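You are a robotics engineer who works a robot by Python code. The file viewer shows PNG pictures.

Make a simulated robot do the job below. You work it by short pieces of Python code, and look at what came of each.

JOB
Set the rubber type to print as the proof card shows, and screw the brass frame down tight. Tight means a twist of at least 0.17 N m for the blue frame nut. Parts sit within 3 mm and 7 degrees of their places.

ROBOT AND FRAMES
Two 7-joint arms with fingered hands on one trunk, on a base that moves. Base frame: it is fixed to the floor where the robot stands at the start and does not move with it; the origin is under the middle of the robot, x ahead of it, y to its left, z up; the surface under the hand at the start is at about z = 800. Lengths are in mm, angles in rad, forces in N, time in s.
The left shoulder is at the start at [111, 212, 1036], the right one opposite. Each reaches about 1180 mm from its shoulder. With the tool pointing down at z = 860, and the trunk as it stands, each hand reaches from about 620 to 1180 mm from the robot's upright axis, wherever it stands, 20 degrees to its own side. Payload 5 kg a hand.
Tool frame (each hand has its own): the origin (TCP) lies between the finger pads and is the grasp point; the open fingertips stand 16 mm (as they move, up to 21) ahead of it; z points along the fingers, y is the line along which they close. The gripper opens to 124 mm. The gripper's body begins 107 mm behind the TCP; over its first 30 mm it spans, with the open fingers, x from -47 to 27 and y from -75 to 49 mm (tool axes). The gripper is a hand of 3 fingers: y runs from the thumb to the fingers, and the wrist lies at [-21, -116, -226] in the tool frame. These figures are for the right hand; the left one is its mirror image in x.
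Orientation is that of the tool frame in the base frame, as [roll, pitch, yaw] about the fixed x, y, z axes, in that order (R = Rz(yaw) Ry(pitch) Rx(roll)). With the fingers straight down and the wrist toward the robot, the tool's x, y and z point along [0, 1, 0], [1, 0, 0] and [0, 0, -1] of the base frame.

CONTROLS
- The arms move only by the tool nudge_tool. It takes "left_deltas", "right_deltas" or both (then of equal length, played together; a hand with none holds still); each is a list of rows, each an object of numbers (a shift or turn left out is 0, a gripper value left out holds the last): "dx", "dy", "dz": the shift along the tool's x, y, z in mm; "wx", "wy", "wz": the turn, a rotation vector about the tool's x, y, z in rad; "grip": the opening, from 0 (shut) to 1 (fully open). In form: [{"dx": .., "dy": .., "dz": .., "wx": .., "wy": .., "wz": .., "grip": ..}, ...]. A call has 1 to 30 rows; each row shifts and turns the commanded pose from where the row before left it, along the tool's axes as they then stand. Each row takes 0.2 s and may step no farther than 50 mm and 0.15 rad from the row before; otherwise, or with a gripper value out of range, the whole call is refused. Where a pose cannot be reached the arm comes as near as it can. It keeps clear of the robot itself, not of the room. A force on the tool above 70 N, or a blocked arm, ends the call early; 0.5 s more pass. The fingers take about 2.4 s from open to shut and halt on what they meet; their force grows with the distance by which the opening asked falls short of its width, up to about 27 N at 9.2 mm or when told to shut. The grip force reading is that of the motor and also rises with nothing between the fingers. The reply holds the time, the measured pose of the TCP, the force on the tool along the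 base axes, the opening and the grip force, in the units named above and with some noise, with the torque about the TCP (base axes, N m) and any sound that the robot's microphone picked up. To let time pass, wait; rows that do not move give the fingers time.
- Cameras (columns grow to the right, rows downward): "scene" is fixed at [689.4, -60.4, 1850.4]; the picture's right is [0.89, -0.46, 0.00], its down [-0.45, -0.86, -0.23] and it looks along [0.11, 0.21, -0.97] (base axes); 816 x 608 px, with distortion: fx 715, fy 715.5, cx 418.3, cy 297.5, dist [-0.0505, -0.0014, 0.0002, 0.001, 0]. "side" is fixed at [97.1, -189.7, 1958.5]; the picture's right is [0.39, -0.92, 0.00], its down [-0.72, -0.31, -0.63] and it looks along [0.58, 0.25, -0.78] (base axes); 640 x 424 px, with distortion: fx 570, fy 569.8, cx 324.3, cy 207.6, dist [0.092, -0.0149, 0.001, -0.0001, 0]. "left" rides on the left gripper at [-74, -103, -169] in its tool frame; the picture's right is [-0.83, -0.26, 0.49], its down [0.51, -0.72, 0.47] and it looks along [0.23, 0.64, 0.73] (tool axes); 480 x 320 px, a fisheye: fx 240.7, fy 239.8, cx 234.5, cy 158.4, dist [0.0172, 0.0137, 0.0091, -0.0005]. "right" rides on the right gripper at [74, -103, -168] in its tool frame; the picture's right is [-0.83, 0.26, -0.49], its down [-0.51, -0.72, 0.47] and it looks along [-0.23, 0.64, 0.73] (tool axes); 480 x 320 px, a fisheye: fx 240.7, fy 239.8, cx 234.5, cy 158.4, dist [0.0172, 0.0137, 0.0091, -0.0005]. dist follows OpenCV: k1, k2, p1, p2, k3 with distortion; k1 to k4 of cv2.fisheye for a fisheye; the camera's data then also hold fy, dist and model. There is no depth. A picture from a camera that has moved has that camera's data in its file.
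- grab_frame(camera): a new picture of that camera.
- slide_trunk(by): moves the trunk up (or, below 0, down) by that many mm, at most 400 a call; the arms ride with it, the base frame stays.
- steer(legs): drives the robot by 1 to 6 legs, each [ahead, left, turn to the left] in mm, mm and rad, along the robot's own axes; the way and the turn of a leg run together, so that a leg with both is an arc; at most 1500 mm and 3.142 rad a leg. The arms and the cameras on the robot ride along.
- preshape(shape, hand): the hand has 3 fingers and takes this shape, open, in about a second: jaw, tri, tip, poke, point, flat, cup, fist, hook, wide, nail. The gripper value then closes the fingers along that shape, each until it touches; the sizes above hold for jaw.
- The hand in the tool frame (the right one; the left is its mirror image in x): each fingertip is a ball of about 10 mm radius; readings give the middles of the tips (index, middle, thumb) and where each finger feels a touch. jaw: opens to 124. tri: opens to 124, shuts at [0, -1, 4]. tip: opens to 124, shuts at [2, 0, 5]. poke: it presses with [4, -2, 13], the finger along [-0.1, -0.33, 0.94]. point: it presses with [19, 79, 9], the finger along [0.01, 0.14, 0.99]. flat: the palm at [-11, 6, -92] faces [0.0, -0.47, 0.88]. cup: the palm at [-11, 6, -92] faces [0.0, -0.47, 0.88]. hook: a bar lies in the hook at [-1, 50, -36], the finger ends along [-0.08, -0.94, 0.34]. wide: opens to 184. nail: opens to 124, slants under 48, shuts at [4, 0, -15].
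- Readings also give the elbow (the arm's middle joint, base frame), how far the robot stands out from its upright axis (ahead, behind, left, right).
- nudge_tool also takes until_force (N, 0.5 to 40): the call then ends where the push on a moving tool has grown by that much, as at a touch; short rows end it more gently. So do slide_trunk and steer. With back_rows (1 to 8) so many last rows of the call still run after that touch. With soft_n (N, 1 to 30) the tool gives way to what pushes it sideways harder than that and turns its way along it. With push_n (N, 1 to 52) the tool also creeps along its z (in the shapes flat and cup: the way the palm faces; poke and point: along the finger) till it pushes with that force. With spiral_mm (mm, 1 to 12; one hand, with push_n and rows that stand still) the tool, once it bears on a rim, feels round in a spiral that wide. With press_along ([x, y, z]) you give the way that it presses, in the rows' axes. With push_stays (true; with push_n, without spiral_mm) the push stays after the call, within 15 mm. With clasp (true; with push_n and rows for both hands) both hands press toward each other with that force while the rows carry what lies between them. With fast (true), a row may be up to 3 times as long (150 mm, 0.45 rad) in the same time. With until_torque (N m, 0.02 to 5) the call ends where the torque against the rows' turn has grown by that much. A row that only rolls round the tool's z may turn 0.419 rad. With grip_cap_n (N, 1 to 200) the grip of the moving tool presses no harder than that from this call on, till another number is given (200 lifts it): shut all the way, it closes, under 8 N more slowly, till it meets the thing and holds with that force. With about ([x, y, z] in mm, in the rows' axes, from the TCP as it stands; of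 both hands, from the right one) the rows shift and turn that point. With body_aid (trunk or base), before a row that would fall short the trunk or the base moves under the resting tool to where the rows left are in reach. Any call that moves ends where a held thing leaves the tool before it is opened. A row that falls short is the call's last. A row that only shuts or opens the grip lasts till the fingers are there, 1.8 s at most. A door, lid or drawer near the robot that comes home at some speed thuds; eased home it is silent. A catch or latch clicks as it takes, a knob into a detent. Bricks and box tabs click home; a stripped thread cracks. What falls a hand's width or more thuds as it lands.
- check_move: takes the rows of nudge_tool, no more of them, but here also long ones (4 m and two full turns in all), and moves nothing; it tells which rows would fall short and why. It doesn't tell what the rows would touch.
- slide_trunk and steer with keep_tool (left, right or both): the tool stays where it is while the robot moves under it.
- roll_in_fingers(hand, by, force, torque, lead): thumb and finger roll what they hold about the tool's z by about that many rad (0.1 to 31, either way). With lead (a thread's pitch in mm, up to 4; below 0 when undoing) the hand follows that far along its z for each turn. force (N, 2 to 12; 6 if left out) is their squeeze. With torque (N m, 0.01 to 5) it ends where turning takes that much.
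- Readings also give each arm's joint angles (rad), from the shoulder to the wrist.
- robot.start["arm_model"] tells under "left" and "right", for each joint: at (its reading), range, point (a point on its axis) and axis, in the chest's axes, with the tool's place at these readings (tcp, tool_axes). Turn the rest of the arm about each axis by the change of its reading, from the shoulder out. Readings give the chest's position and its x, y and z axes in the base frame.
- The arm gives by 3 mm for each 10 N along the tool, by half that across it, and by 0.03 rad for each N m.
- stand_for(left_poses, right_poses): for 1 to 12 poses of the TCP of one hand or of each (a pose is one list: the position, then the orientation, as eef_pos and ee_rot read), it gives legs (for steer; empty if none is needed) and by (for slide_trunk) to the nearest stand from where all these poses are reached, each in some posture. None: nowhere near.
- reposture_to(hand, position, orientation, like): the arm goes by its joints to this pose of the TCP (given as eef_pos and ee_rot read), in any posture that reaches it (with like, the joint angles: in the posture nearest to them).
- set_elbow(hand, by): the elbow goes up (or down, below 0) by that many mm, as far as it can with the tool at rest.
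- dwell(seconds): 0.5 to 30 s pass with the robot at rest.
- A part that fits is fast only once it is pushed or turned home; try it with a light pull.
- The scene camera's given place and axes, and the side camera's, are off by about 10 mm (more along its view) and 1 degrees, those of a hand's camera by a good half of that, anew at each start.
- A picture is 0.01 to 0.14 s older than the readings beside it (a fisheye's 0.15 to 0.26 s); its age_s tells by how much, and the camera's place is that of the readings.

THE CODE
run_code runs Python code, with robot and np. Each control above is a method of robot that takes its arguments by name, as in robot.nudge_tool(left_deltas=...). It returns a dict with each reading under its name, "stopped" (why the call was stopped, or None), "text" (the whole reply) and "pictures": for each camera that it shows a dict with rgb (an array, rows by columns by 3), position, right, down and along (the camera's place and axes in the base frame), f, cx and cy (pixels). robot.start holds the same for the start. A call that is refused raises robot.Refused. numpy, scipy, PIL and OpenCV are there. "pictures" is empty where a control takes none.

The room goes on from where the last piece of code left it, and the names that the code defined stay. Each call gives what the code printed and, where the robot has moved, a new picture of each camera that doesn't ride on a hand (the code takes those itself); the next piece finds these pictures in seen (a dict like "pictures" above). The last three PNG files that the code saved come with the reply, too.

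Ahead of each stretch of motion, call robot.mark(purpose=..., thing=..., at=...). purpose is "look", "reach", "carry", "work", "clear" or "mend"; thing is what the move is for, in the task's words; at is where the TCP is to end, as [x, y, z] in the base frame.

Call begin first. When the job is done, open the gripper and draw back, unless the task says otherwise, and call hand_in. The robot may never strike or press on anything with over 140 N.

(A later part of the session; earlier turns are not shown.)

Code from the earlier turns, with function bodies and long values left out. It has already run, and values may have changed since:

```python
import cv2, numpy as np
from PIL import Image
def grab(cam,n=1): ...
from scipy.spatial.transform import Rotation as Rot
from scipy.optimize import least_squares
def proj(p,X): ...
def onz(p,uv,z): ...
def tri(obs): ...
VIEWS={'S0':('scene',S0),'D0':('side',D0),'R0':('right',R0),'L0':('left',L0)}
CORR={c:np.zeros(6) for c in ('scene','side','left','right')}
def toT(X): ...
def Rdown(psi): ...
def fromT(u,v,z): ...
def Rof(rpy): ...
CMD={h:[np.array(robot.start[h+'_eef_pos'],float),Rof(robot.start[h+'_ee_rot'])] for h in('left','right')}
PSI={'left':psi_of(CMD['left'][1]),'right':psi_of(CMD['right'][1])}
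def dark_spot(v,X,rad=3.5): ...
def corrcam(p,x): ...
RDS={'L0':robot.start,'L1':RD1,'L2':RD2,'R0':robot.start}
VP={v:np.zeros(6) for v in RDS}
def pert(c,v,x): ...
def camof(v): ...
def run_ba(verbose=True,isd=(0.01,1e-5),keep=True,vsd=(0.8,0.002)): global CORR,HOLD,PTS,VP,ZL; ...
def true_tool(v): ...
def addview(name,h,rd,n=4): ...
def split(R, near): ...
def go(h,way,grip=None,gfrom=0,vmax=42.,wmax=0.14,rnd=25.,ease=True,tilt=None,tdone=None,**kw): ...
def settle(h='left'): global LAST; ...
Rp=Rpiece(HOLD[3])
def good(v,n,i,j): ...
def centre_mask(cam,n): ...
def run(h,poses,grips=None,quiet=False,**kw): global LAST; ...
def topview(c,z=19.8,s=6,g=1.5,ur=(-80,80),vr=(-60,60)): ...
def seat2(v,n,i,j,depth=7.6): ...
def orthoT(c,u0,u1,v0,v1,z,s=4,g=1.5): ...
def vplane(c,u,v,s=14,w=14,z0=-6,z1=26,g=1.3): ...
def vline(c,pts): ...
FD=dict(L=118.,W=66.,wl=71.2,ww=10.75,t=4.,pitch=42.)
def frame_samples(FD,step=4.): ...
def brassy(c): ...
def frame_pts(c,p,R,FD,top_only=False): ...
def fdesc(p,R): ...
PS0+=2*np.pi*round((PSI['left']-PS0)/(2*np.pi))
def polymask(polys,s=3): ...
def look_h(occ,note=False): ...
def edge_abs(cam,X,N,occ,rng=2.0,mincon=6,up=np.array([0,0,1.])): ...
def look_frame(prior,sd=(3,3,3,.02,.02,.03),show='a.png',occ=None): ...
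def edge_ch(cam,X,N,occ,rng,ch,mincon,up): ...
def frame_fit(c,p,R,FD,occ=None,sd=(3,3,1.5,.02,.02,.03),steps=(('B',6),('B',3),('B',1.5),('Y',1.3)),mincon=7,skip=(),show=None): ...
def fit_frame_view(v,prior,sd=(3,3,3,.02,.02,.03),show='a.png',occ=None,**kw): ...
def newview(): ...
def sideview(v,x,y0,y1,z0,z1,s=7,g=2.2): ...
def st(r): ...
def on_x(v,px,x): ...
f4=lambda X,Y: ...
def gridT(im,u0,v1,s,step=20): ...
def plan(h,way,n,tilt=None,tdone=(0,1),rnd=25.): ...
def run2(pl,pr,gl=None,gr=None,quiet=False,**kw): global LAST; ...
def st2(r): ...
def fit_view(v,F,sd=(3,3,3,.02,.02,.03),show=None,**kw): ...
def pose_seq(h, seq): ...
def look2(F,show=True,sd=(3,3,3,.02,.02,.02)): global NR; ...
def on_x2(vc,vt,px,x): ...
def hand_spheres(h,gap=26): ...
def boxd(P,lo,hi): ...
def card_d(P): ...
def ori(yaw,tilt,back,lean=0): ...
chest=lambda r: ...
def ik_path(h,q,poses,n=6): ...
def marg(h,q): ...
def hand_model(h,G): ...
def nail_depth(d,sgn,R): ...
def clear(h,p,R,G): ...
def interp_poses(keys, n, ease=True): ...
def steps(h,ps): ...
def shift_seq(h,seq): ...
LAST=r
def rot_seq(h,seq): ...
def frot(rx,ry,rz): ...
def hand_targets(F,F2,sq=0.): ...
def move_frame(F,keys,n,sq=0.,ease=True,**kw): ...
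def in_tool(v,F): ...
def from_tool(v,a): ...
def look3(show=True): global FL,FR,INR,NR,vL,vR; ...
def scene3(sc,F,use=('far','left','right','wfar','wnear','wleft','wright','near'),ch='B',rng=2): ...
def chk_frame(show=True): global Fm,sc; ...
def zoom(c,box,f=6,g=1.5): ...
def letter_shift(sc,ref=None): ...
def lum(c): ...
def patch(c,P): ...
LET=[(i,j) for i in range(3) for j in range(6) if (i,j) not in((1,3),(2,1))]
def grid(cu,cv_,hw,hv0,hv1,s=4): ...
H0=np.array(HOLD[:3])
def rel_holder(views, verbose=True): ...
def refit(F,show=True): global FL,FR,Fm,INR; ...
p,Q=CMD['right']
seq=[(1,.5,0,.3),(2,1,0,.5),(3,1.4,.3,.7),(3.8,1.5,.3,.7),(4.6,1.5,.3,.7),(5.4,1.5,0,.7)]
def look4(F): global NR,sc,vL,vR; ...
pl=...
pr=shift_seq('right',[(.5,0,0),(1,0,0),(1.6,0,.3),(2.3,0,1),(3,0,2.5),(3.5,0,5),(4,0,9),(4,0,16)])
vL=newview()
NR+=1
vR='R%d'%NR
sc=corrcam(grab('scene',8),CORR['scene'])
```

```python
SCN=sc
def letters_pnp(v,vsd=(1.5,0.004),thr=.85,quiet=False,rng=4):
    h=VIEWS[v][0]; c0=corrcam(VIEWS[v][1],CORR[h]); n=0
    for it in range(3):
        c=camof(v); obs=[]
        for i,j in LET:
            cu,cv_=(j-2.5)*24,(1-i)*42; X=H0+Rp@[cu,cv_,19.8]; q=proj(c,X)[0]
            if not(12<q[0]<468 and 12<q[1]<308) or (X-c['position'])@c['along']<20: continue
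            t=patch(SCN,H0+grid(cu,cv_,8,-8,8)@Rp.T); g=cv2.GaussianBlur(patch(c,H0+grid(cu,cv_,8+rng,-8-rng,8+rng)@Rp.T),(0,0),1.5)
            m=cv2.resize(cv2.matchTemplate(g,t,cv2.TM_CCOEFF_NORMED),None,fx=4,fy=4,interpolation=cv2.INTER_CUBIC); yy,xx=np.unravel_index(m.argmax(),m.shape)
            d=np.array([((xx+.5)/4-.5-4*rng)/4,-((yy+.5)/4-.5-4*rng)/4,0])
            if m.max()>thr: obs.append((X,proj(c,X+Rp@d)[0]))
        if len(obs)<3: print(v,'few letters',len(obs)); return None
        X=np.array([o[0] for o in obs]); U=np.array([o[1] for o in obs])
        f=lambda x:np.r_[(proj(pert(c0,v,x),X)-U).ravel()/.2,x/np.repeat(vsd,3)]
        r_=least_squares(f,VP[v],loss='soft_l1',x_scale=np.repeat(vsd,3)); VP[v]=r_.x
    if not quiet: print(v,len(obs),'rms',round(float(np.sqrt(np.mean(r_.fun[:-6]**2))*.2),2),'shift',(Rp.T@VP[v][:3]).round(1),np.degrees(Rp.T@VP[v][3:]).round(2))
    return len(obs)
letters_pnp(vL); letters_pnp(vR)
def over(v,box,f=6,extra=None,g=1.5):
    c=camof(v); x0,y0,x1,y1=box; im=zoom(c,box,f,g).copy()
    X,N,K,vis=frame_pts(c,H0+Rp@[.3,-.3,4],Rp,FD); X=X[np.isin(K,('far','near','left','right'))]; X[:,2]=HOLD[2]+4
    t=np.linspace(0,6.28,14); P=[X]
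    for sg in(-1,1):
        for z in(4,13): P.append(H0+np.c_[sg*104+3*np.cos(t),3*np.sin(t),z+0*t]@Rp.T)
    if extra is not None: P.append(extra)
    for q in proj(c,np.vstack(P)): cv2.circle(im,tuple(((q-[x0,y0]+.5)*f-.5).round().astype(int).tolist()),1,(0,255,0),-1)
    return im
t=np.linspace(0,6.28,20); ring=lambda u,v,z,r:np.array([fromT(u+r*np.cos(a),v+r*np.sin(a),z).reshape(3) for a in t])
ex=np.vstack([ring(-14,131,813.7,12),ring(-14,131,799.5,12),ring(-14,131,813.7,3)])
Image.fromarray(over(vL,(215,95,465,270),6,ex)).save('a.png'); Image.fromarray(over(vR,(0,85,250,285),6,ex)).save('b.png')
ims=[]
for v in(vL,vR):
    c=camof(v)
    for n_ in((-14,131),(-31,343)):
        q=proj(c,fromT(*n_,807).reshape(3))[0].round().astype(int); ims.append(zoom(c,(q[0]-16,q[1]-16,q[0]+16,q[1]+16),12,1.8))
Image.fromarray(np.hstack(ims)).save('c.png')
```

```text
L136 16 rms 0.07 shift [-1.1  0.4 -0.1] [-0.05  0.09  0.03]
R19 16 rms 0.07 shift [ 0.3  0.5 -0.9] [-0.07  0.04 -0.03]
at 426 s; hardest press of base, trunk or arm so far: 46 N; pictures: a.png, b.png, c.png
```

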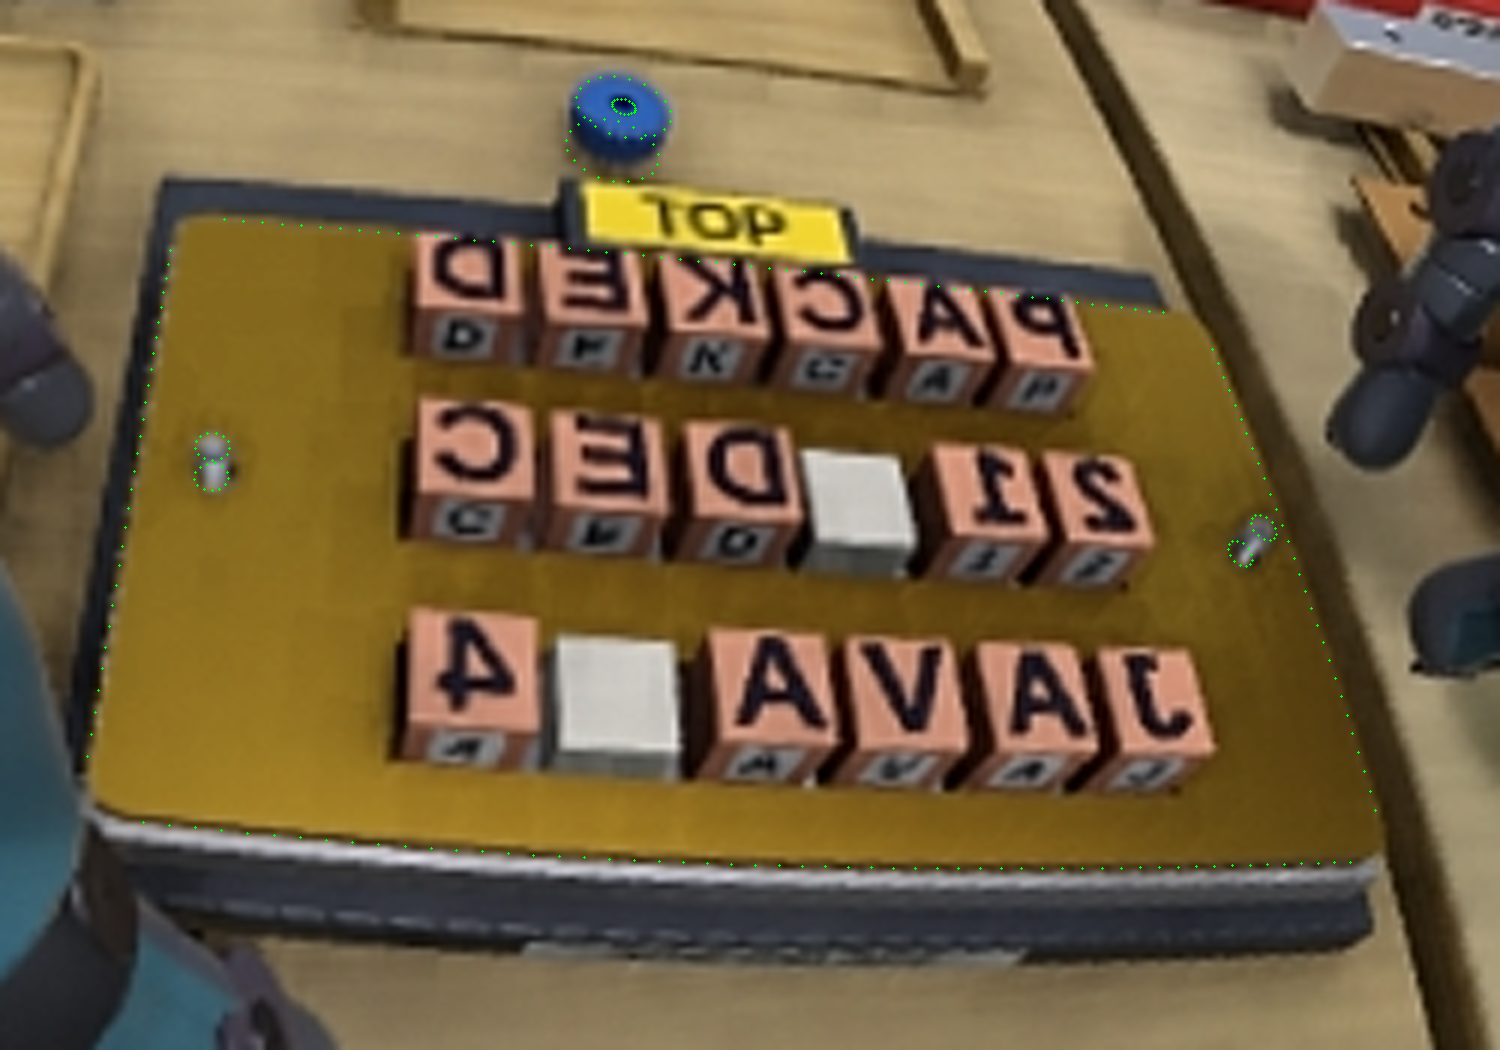

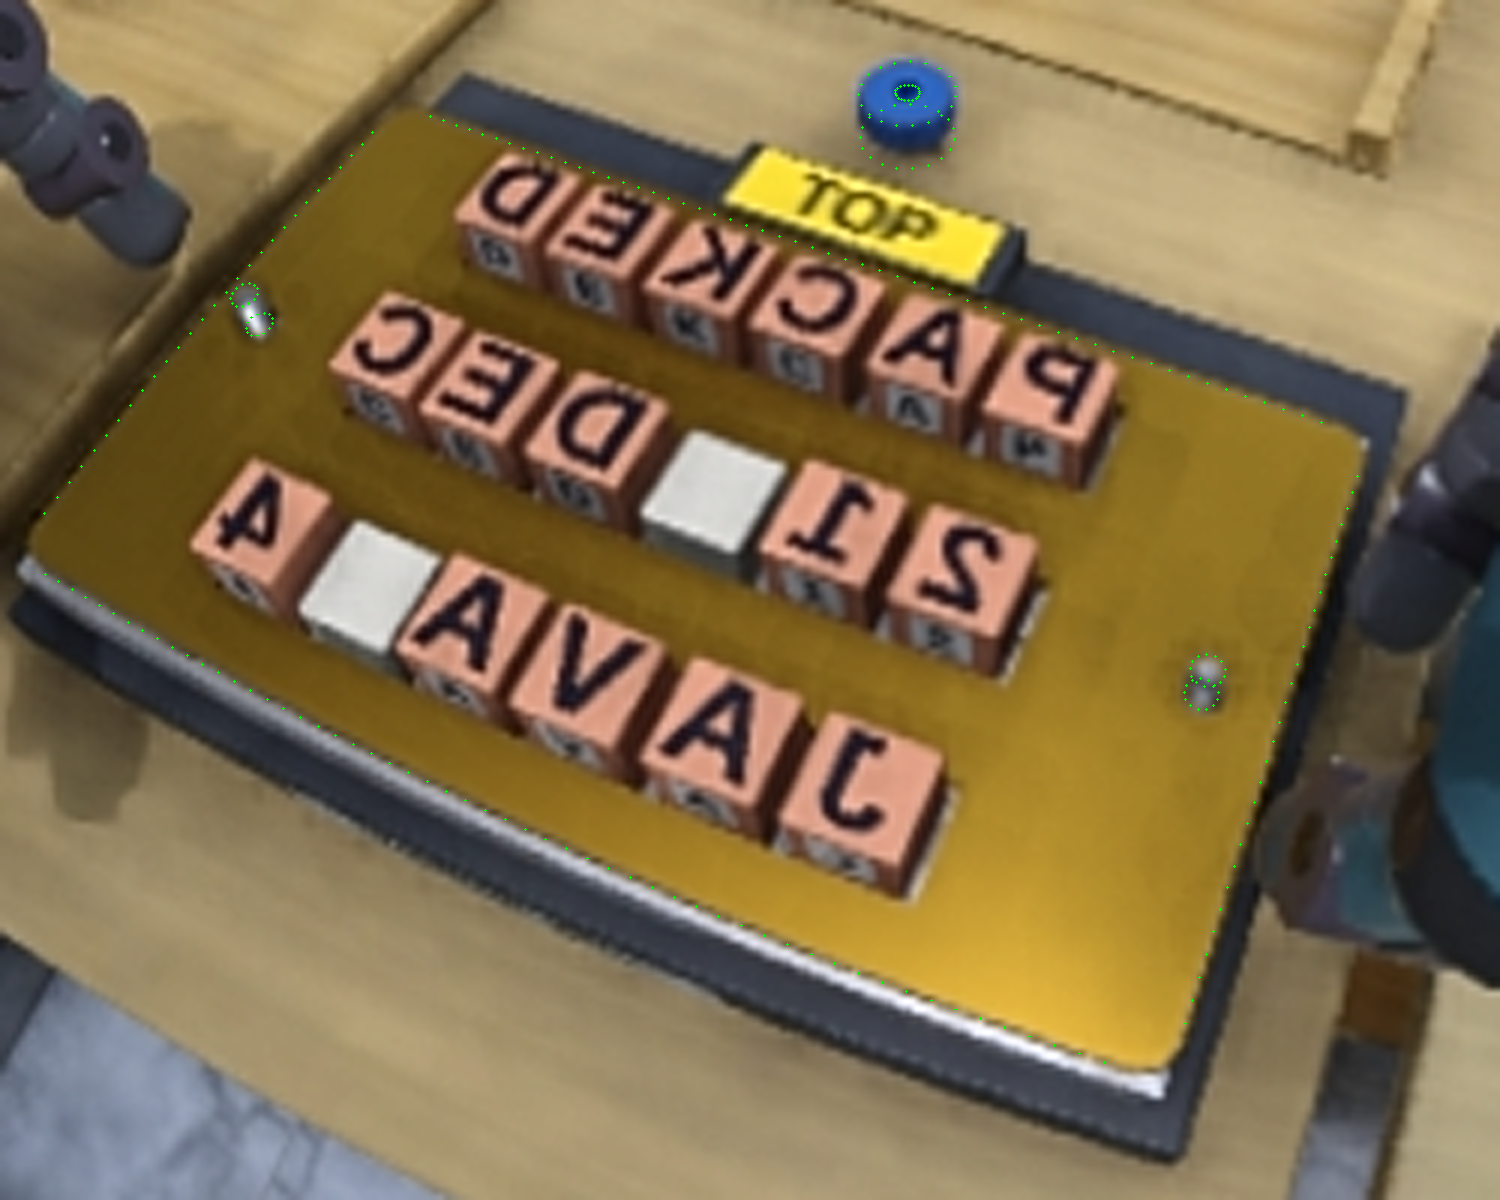

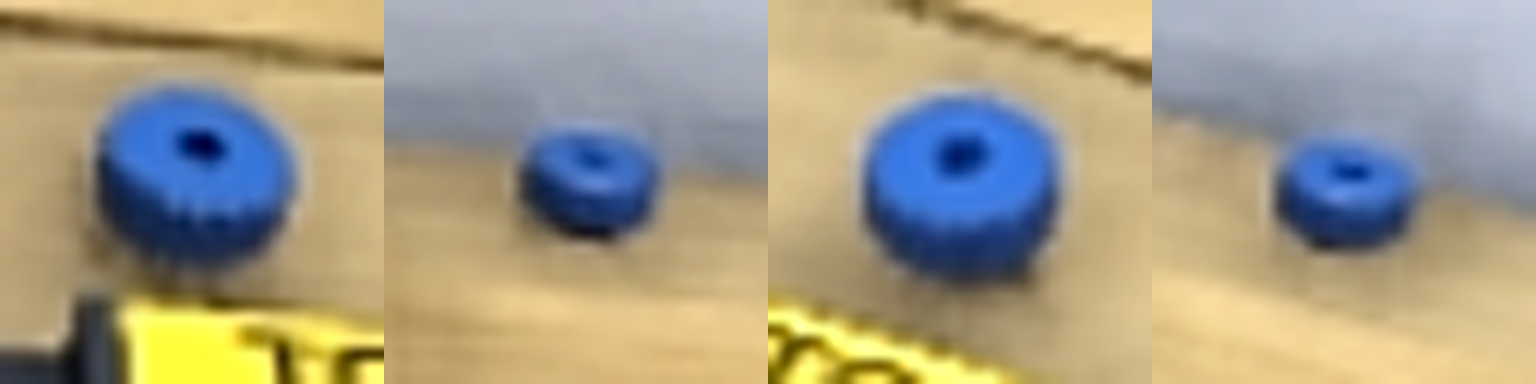

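```python
def T3(u,v,z): return np.array(fromT(u,v,z),float).reshape(3)
def blue_mask(c):
    f=c['rgbf']; return (f[...,2]-f[...,0])/(f.sum(2)+30)
def cyl_sil(c,p,ax,r=12.,h=9.3,n=40):
    # silhouette points (3D) and outward image normals of a short cylinder whose top centre is p
    a=np.cross(ax,[1,0,0]); a/=np.linalg.norm(a); b=np.cross(ax,a); t=np.linspace(0,2*np.pi,n,endpoint=False); d=np.outer(np.cos(t),a)+np.outer(np.sin(t),b)
    vis=((c['position']-p-r*d)*d).sum(1)>0
    return p+r*d-np.outer(vis*h,ax),d,vis
N1=tri([(camof(v),dark_spot(v,T3(-14,131,813.7),3.0)) for v in(vL,vR)]); print('n1',toT(N1))
N2=tri([(camof(v),dark_spot(v,T3(-31,343,813.7),2.2)) for v in(vL,vR)]); print('n2',toT(N2))
def scene_blue(sc,X,rad=14):
    uv=proj(sc,X)[0]
    for it in range(3):
        a,b=np.meshgrid(np.arange(-rad,rad+.1,.25),np.arange(-rad,rad+.1,.25)); g=cv2.remap(lum(sc),(uv[0]+a).astype(np.float32),(uv[1]+b).astype(np.float32),cv2.INTER_CUBIC)
        r=np.hypot(a,b); bg=np.median(g[(r>3.5)&(r<5)]); w=np.clip(bg-g-0.25*(bg-g[r<3.5].min()),0,None)*(r<3.5); uv=uv+[(a*w).sum()/w.sum(),(b*w).sum()/w.sum()]
    return uv
for X in(N1,N2):
    print('scene',toT(onz(sc,scene_blue(sc,X),813.0)))
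ims=[]
for sg in(-1,1):
    for c in(camof(vL),camof(vR),sc):
        X=H0+Rp@[sg*104,0,13]; q=proj(c,X)[0].round().astype(int); im=zoom(c,(q[0]-10,q[1]-10,q[0]+10,q[1]+12),20,1.5).copy(); t=np.linspace(0,6.28,20)
        for z in(4,13):
            for qq in proj(c,H0+np.c_[sg*104+3*np.cos(t),3*np.sin(t),z+0*t]@Rp.T): cv2.circle(im,tuple(((qq-[q[0]-10,q[1]-10]+.5)*20-.5).round().astype(int).tolist()),2,(0,255,0),-1)
        ims.append(im)
Image.fromarray(np.vstack([np.hstack(ims[:3]),np.hstack(ims[3:])])).save('a.png')
for h in('left','right'): print(h,toT(CMD[h][0]),toT(LAST[h+'_eef_pos']),np.degrees(PSI[h]-PS0),split(CMD[h][1],PSI[h]),np.degrees(Rot.from_matrix(CMD[h][1].T@Rof(LAST[h+'_ee_rot'])).as_rotvec()).round(2))
```

```text
n1 [[-14.356 131.311 814.418]]
n2 [[-30.653 342.982 813.751]]
scene [[-14.446 131.831 813.   ]]
scene [[-30.74  343.642 813.   ]]
left [[-112.927  -53.044  846.2  ]] [[-112.086  -54.79   848.5  ]] 22.249333938697497 (np.float64(-0.0945569222167349), array([ 0.018, -0.489, -0.   ])) [-0.38  0.11 -1.67]
right [[130.368  -5.921 855.497]] [[132.406  -5.983 856.   ]] -2.8227024421297617 (np.float64(-0.5321465072419734), array([0.002, 0.275, 0.   ])) [ 0.32 -0.07  0.41]
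at 426 s; hardest press of base, trunk or arm so far: 46 N; pictures: a.png
```

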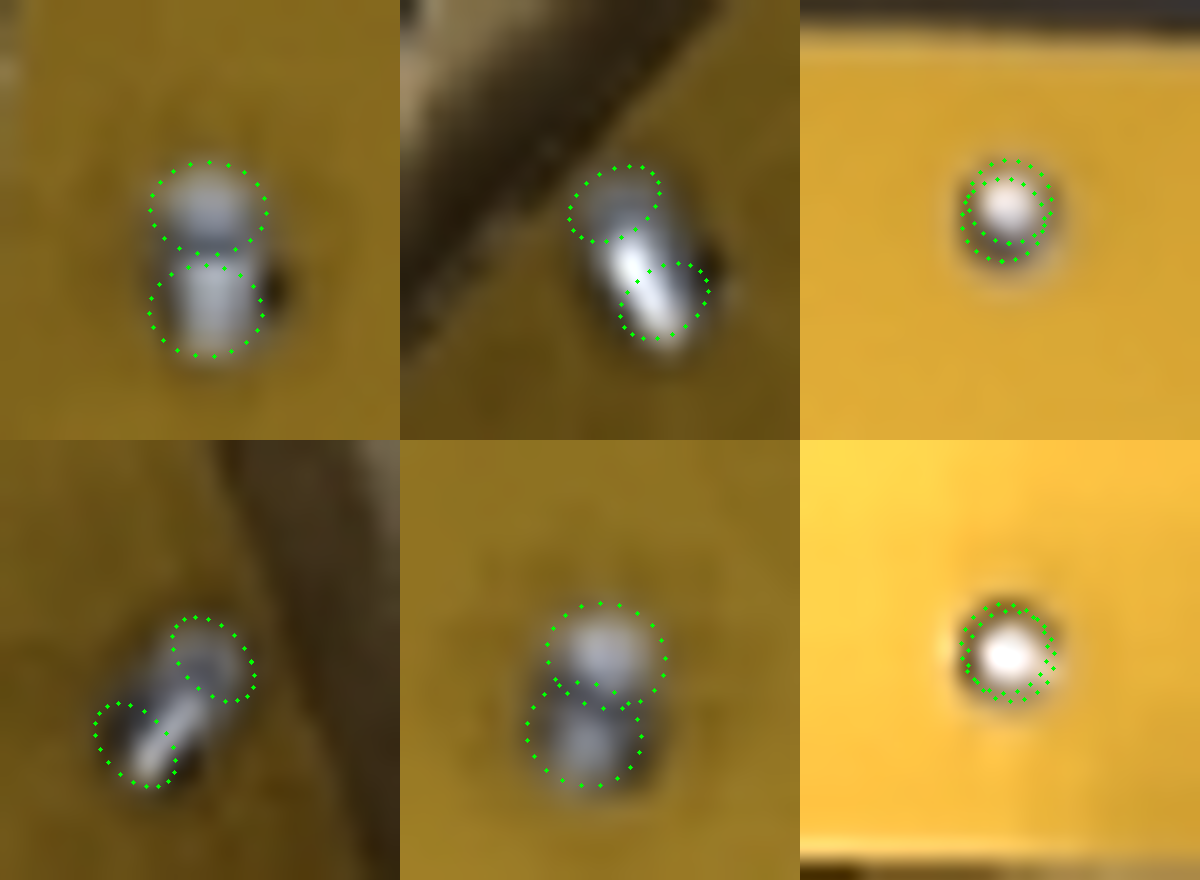

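```python
N1=T3(-14.4,131.5,813.9); N2=T3(-30.7,343.3,813.8)
PC={'right':np.array([1.3,-.2,4.]),'left':np.array([-1.3,.2,4.])}
psiR=PS0+np.radians(0); Q=Rdown(psiR)
tgt=N1-Q@PC['right']; tgt[2]=843
way=[(T3(122,8,880),PSI['right']),(T3(10,115,878),psiR),(tgt,psiR)]
robot.mark(purpose='reach',thing='blue frame nut',at=[float(tgt[0]),float(tgt[1]),817.])
r=go('right',way,grip=0.235,vmax=32,tdone=(0.1,0.8)); print(r['stopped'],'leant' in r['text']); settle(); st2(LAST); print(LAST['right_elbow'])
def newR():
    global NR,vR
    NR+=1; vR='R%d'%NR; addview(vR,'right',LAST,6); return vR
def both(pl=True):
    global vL,vR
    vL=newview(); newR(); letters_pnp(vL); letters_pnp(vR)
both()
Image.fromarray(zoom(camof(vR),(0,0,480,320),3,1.4)).save('a.png'); Image.fromarray(zoom(camof(vL),(0,0,480,320),3,1.4)).save('b.png')
```

```text
right t=428.2 pos [884.1 -98.6 842.9] rot [-3.137 -0.003  1.078] F [-0.6, 0.5, 0.4] T [0.01, 0.01, -0.01] gap 26.9 gf 0.0 stop None err [-0.9 -1.5 -0.1]
None False
t 428.7 stop None 
  left [-112.   -54.7  848.6] err [ 0.9 -1.7  2.4] F [-0.1  0.4  0.1] T [0.   0.04 0.01] gap 101.2 [[0.0, 58.6, 4.9], [0.2, -61.0, 3.9]] None
  right [-11.4 131.3 843. ] err [ 1.7 -0.4  0. ] F [ 0.3  0.1 -0.2] T [-0.01  0.    0.02] gap 26.9 [[2.2, 24.4, 5.2], [0.7, -25.3, 4.2]] None
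[527.5, -421.6, 1152.9]
L137 16 rms 0.07 shift [-1.2  0.4 -0.3] [0.01 0.01 0.04]
R20 4 rms 0.08 shift [ 0.5  1.5 -0.3] [0.01 0.01 0.04]
at 429 s; hardest press of base, trunk or arm so far: 46 N; pictures: scene, side, a.png, b.png
```

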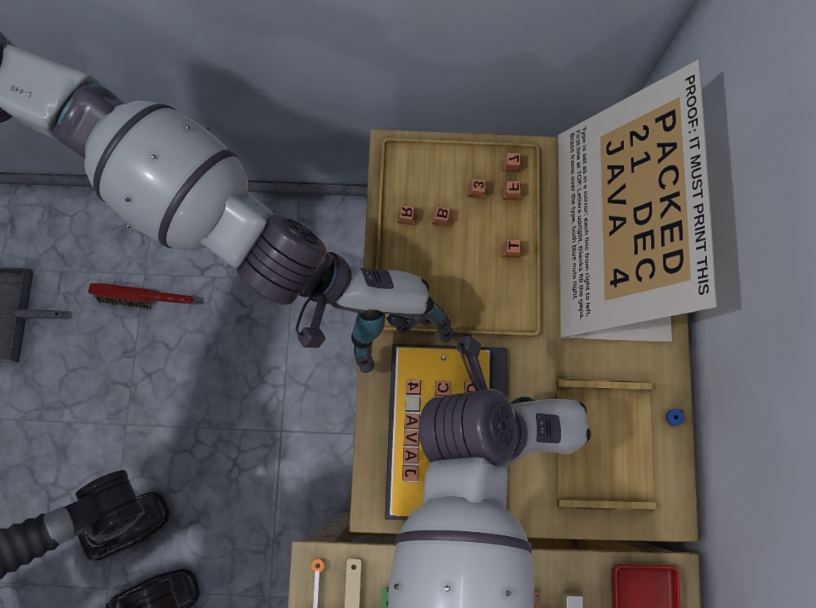

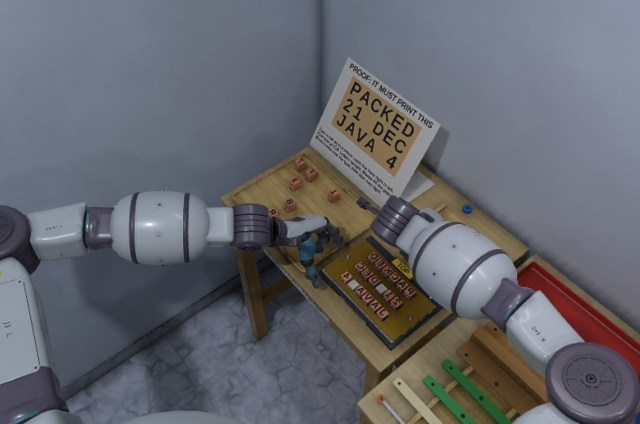

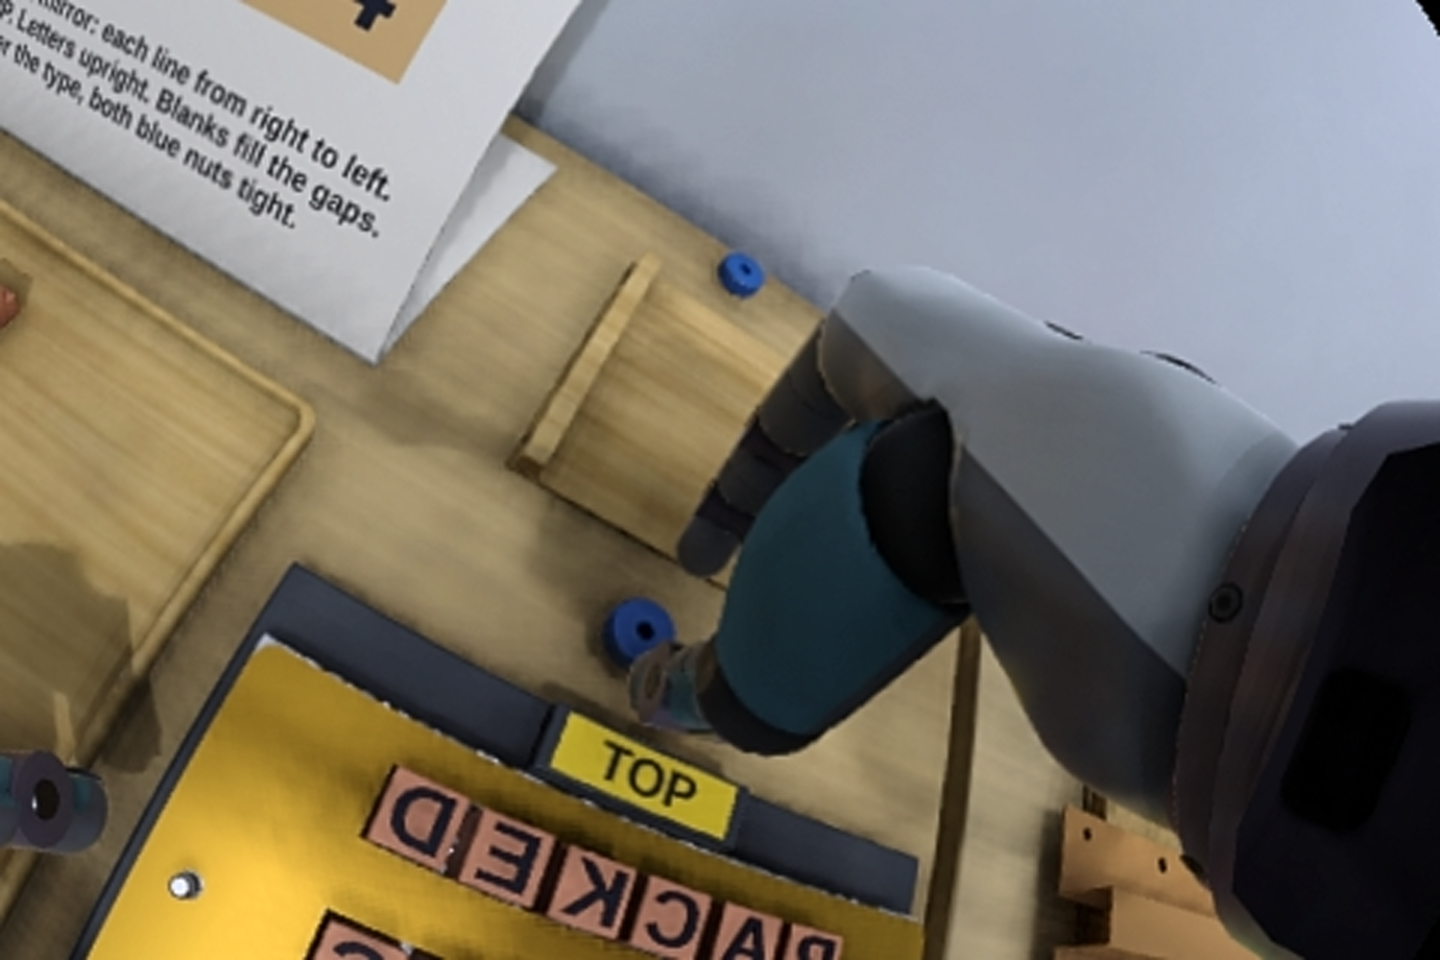

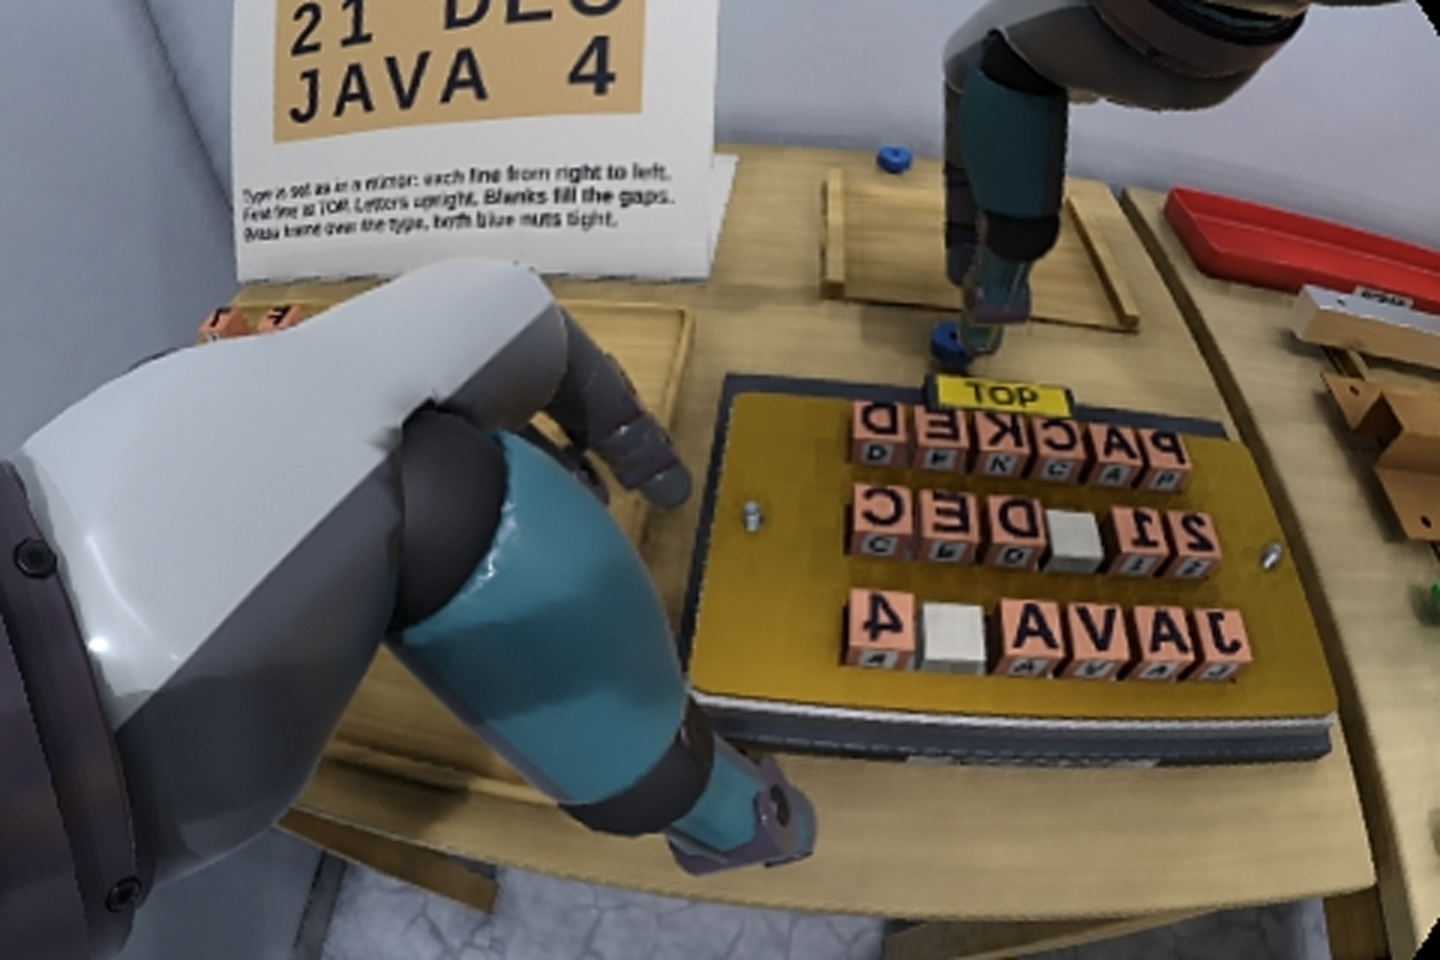

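```python
uv=dark_spot(vR,N1,4.5); X=onz(camof(vR),uv,813.5).reshape(3); pt,Rt=true_tool(vR)
print('nut by right cam',toT(X),'tool',toT(pt),'nut in tool',(Rt.T@(X-pt)).round(1),'tilt',np.degrees(Rot.from_matrix(Q.T@Rt).as_rotvec()).round(2))
c=camof(vR); ft=LAST['right_fingertips']; t=np.linspace(0,6.28,24)
def marks(c,box,f,sets,g=1.6):
    im=zoom(c,box,f,g).copy()
    for P,col in sets:
        for q in proj(c,P): cv2.circle(im,tuple(((q-box[:2]+.5)*f-.5).round().astype(int).tolist()),2,col,-1)
    return im
def circ(p,r,ax=(0,0,1),n=24):
    ax=np.array(ax,float); ax/=np.linalg.norm(ax); a=np.cross(ax,[1,0,0]); a/=np.linalg.norm(a); b=np.cross(ax,a); t=np.linspace(0,2*np.pi,n,endpoint=False); return p+r*(np.outer(np.cos(t),a)+np.outer(np.sin(t),b))
tips=[pt+Rt@ft[k] for k in(0,2)]
a=marks(c,(185,160,275,255),8,[(circ(X,12),(0,255,0)),(circ(X-[0,0,9],12),(255,255,0))]+[(circ(p,7,c['position']-p),(255,0,0)) for p in tips])
c=camof(vL); b=marks(c,(290,50,380,145),8,[(circ(X,12),(0,255,0))]+[(circ(p,7,c['position']-p),(255,0,0)) for p in tips])
Image.fromarray(np.hstack([a,b])).save('a.png')
```

```text
nut by right cam [[-14.23  131.845 813.5  ]] tool [[-10.883 132.815 842.72 ]] nut in tool [ 3.2 -0.9 29.2] tilt [0.25 0.19 0.53]
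at 429 s; hardest press of base, trunk or arm so far: 46 N; pictures: a.png
```

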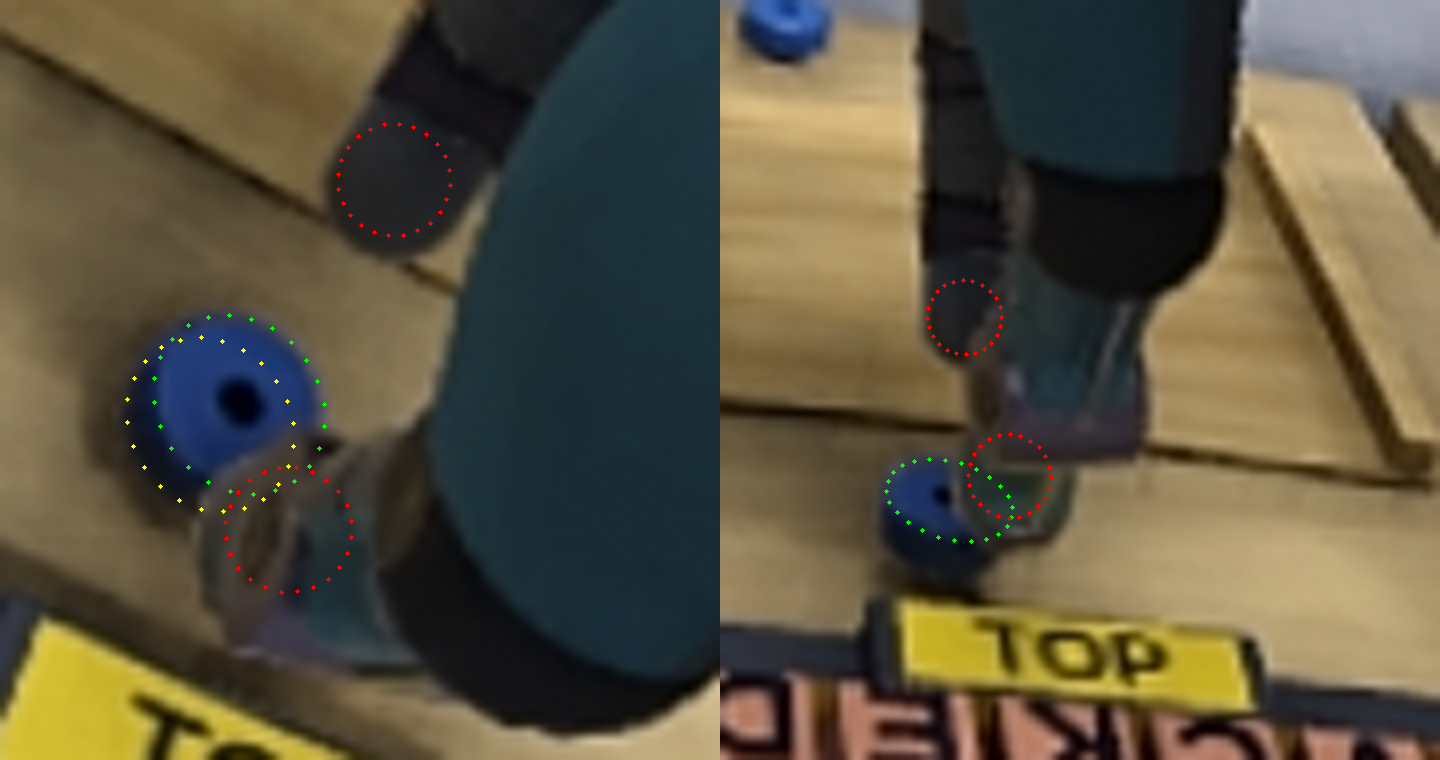

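```python
p,Q=CMD['right']; dz=817.4-pt[2]
ps=shift_seq('right',[(-1.2,-.4,dz*.18),(-1.8,-.6,dz*.38),(-1.8,-.6,dz*.58),(-1.8,-.6,dz*.76),(-1.8,-.6,dz*.9),(-1.8,-.6,dz)])
r=run('right',ps,until_force=2.5); print(r['stopped']); settle(); st2(LAST); both()
def nut_look(X0,z=None,show=True):
    global pt,Rt
    pt,Rt=true_tool(vR); c=camof(vR); uv=dark_spot(vR,X0,4.5); X=onz(c,uv,X0[2] if z is None else z).reshape(3)
    print('nut by right cam',toT(X).round(1),'tool',toT(pt).round(1),'nut in tool',(Rt.T@(X-pt)).round(1))
    if show:
        ft=LAST['right_fingertips']; tips=[pt+Rt@ft[k] for k in(0,2)]; ims=[]
        for c in(camof(vR),camof(vL)):
            q=proj(c,X)[0].round().astype(int); ims.append(marks(c,np.array((q[0]-40,q[1]-45,q[0]+40,q[1]+45)),9,[(circ(X,12),(0,255,0)),(circ(X-[0,0,9],12),(255,255,0))]+[(circ(p,7,c['position']-p),(255,0,0)) for p in tips],2))
        Image.fromarray(np.hstack(ims)).save('a.png')
    return X
X=nut_look(N1,813.5)
```

```text
right t=430.4 pos [886.8 -96.3 817.2] rot [-3.137 -0.003  1.078] F [0.7, -1.2, -0.7] T [-0.01, 0.05, 0.03] gap 26.7 gf 0.1 stop None err [ 1.5 -1.1 -0.5]
None
t 430.9 stop None 
  left [-112.   -54.7  848.5] err [ 0.9 -1.7  2.3] F [0.  0.1 0. ] T [0.01 0.03 0.02] gap 101.2 [[0.0, 58.6, 4.9], [0.2, -61.0, 3.9]] None
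  right [-14.7 132.9 817.2] err [ 0.2  1.8 -0.5] F [0.7 1.1 0.2] T [-0.01 -0.    0.  ] gap 28.1 [[2.2, 24.4, 5.2], [0.3, -24.1, 3.0]] [None, None, [-0.3, -38.9, -5.1]]
L138 16 rms 0.07 shift [-1.1  0.4 -0.2] [0.   0.03 0.07]
R21 3 rms 0.11 shift [1.3 1.  0. ] [-0.01  0.03 -0.01]
nut by right cam [[-14.4 132.3 813.5]] tool [[-13.4 133.8 817.2]] nut in tool [ 0.9 -1.6  3.8]
at 431 s; hardest press of base, trunk or arm so far: 46 N; pictures: scene, side, a.png
```

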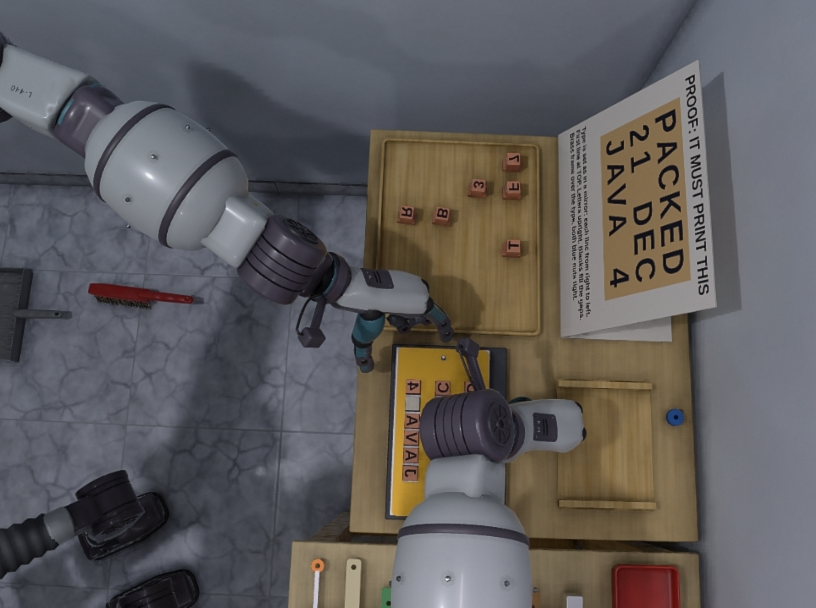

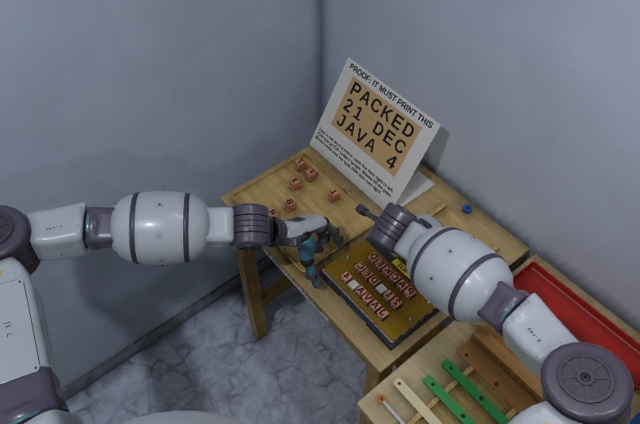

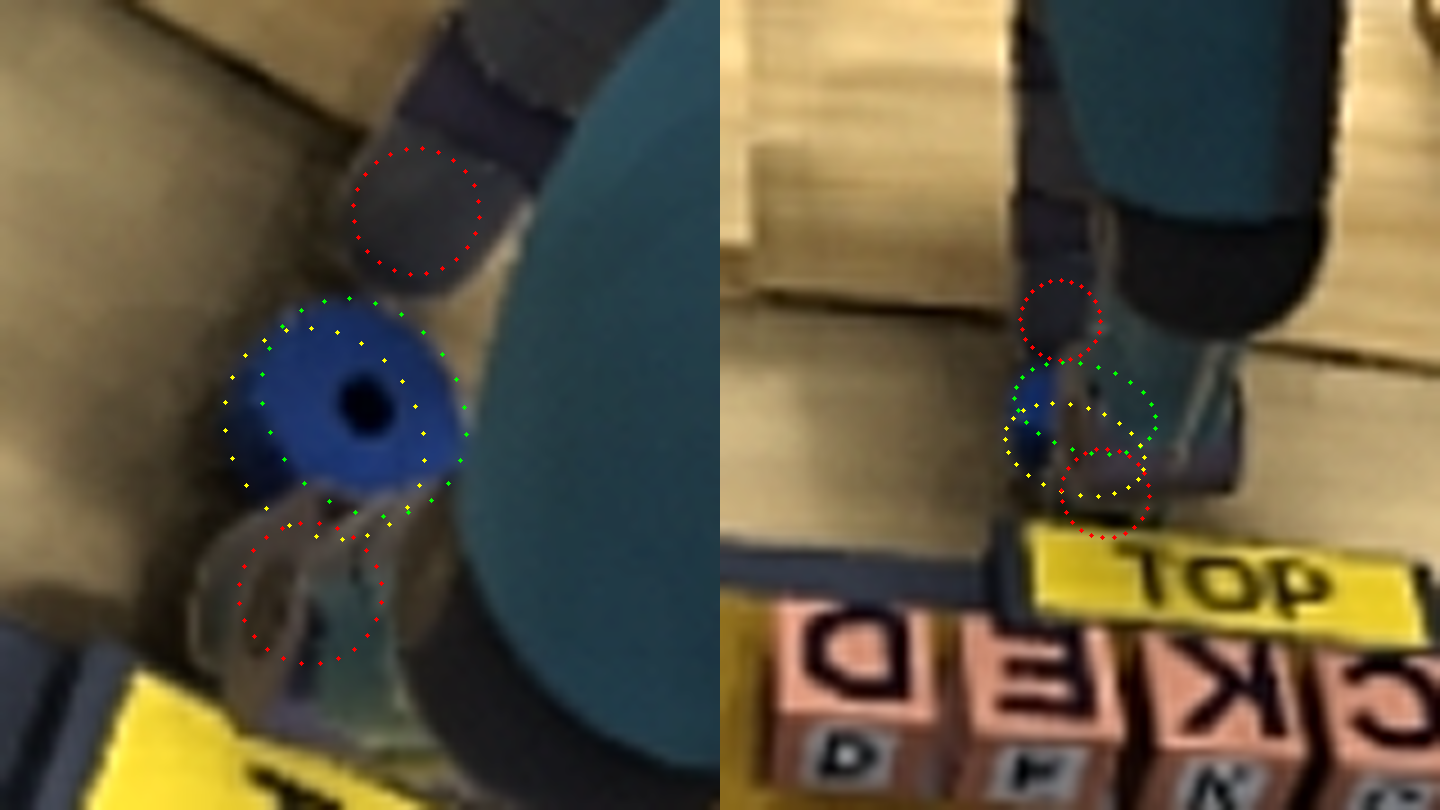

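```python
r=run('right',shift_seq('right',[(0,0,0),(0,0,0)]),[0.10,0.10],grip_cap_n=9); print(r['stopped']); st2(r); print(r['right_finger_force'])
settle(); both(); X=nut_look(N1,813.5)
```

```text
right t=432.4 pos [886.6 -95.9 817.2] rot [-3.137 -0.003  1.078] F [0.2, 0.3, 0.5] T [0.01, 0.0, -0.04] gap 22.4 gf 9.7 stop None err [ 1.3 -0.7 -0.5]
None
t 432.4 stop None 
  left [-112.1  -54.8  848.6] err [ 0.8 -1.7  2.4] F [ 0.1 -0.   0.1] T [ 0.02 -0.04  0.01] gap 101.2 [[0.0, 58.6, 4.9], [0.2, -61.0, 3.9]] None
  right [-14.9 132.6 817.2] err [ 0.   1.5 -0.5] F [-0.   0.2  0.2] T [-0.    0.01 -0.04] gap 22.4 [[2.6, 18.9, 5.6], [0.4, -20.5, 4.0]] [[1.7, 12.1, 5.0], None, [1.7, -13.1, 3.7]]
9.7
L139 16 rms 0.08 shift [-1.1  0.4 -0.3] [0.01 0.01 0.05]
R22 3 rms 0.1 shift [1.3 0.9 0.1] [-0.01  0.03 -0.01]
nut by right cam [[-14.8 132.7 813.5]] tool [[-13.5 133.5 817.3]] nut in tool [ 1.3 -0.9  3.8]
at 433 s; hardest press of base, trunk or arm so far: 46 N; pictures: scene, side, a.png
```

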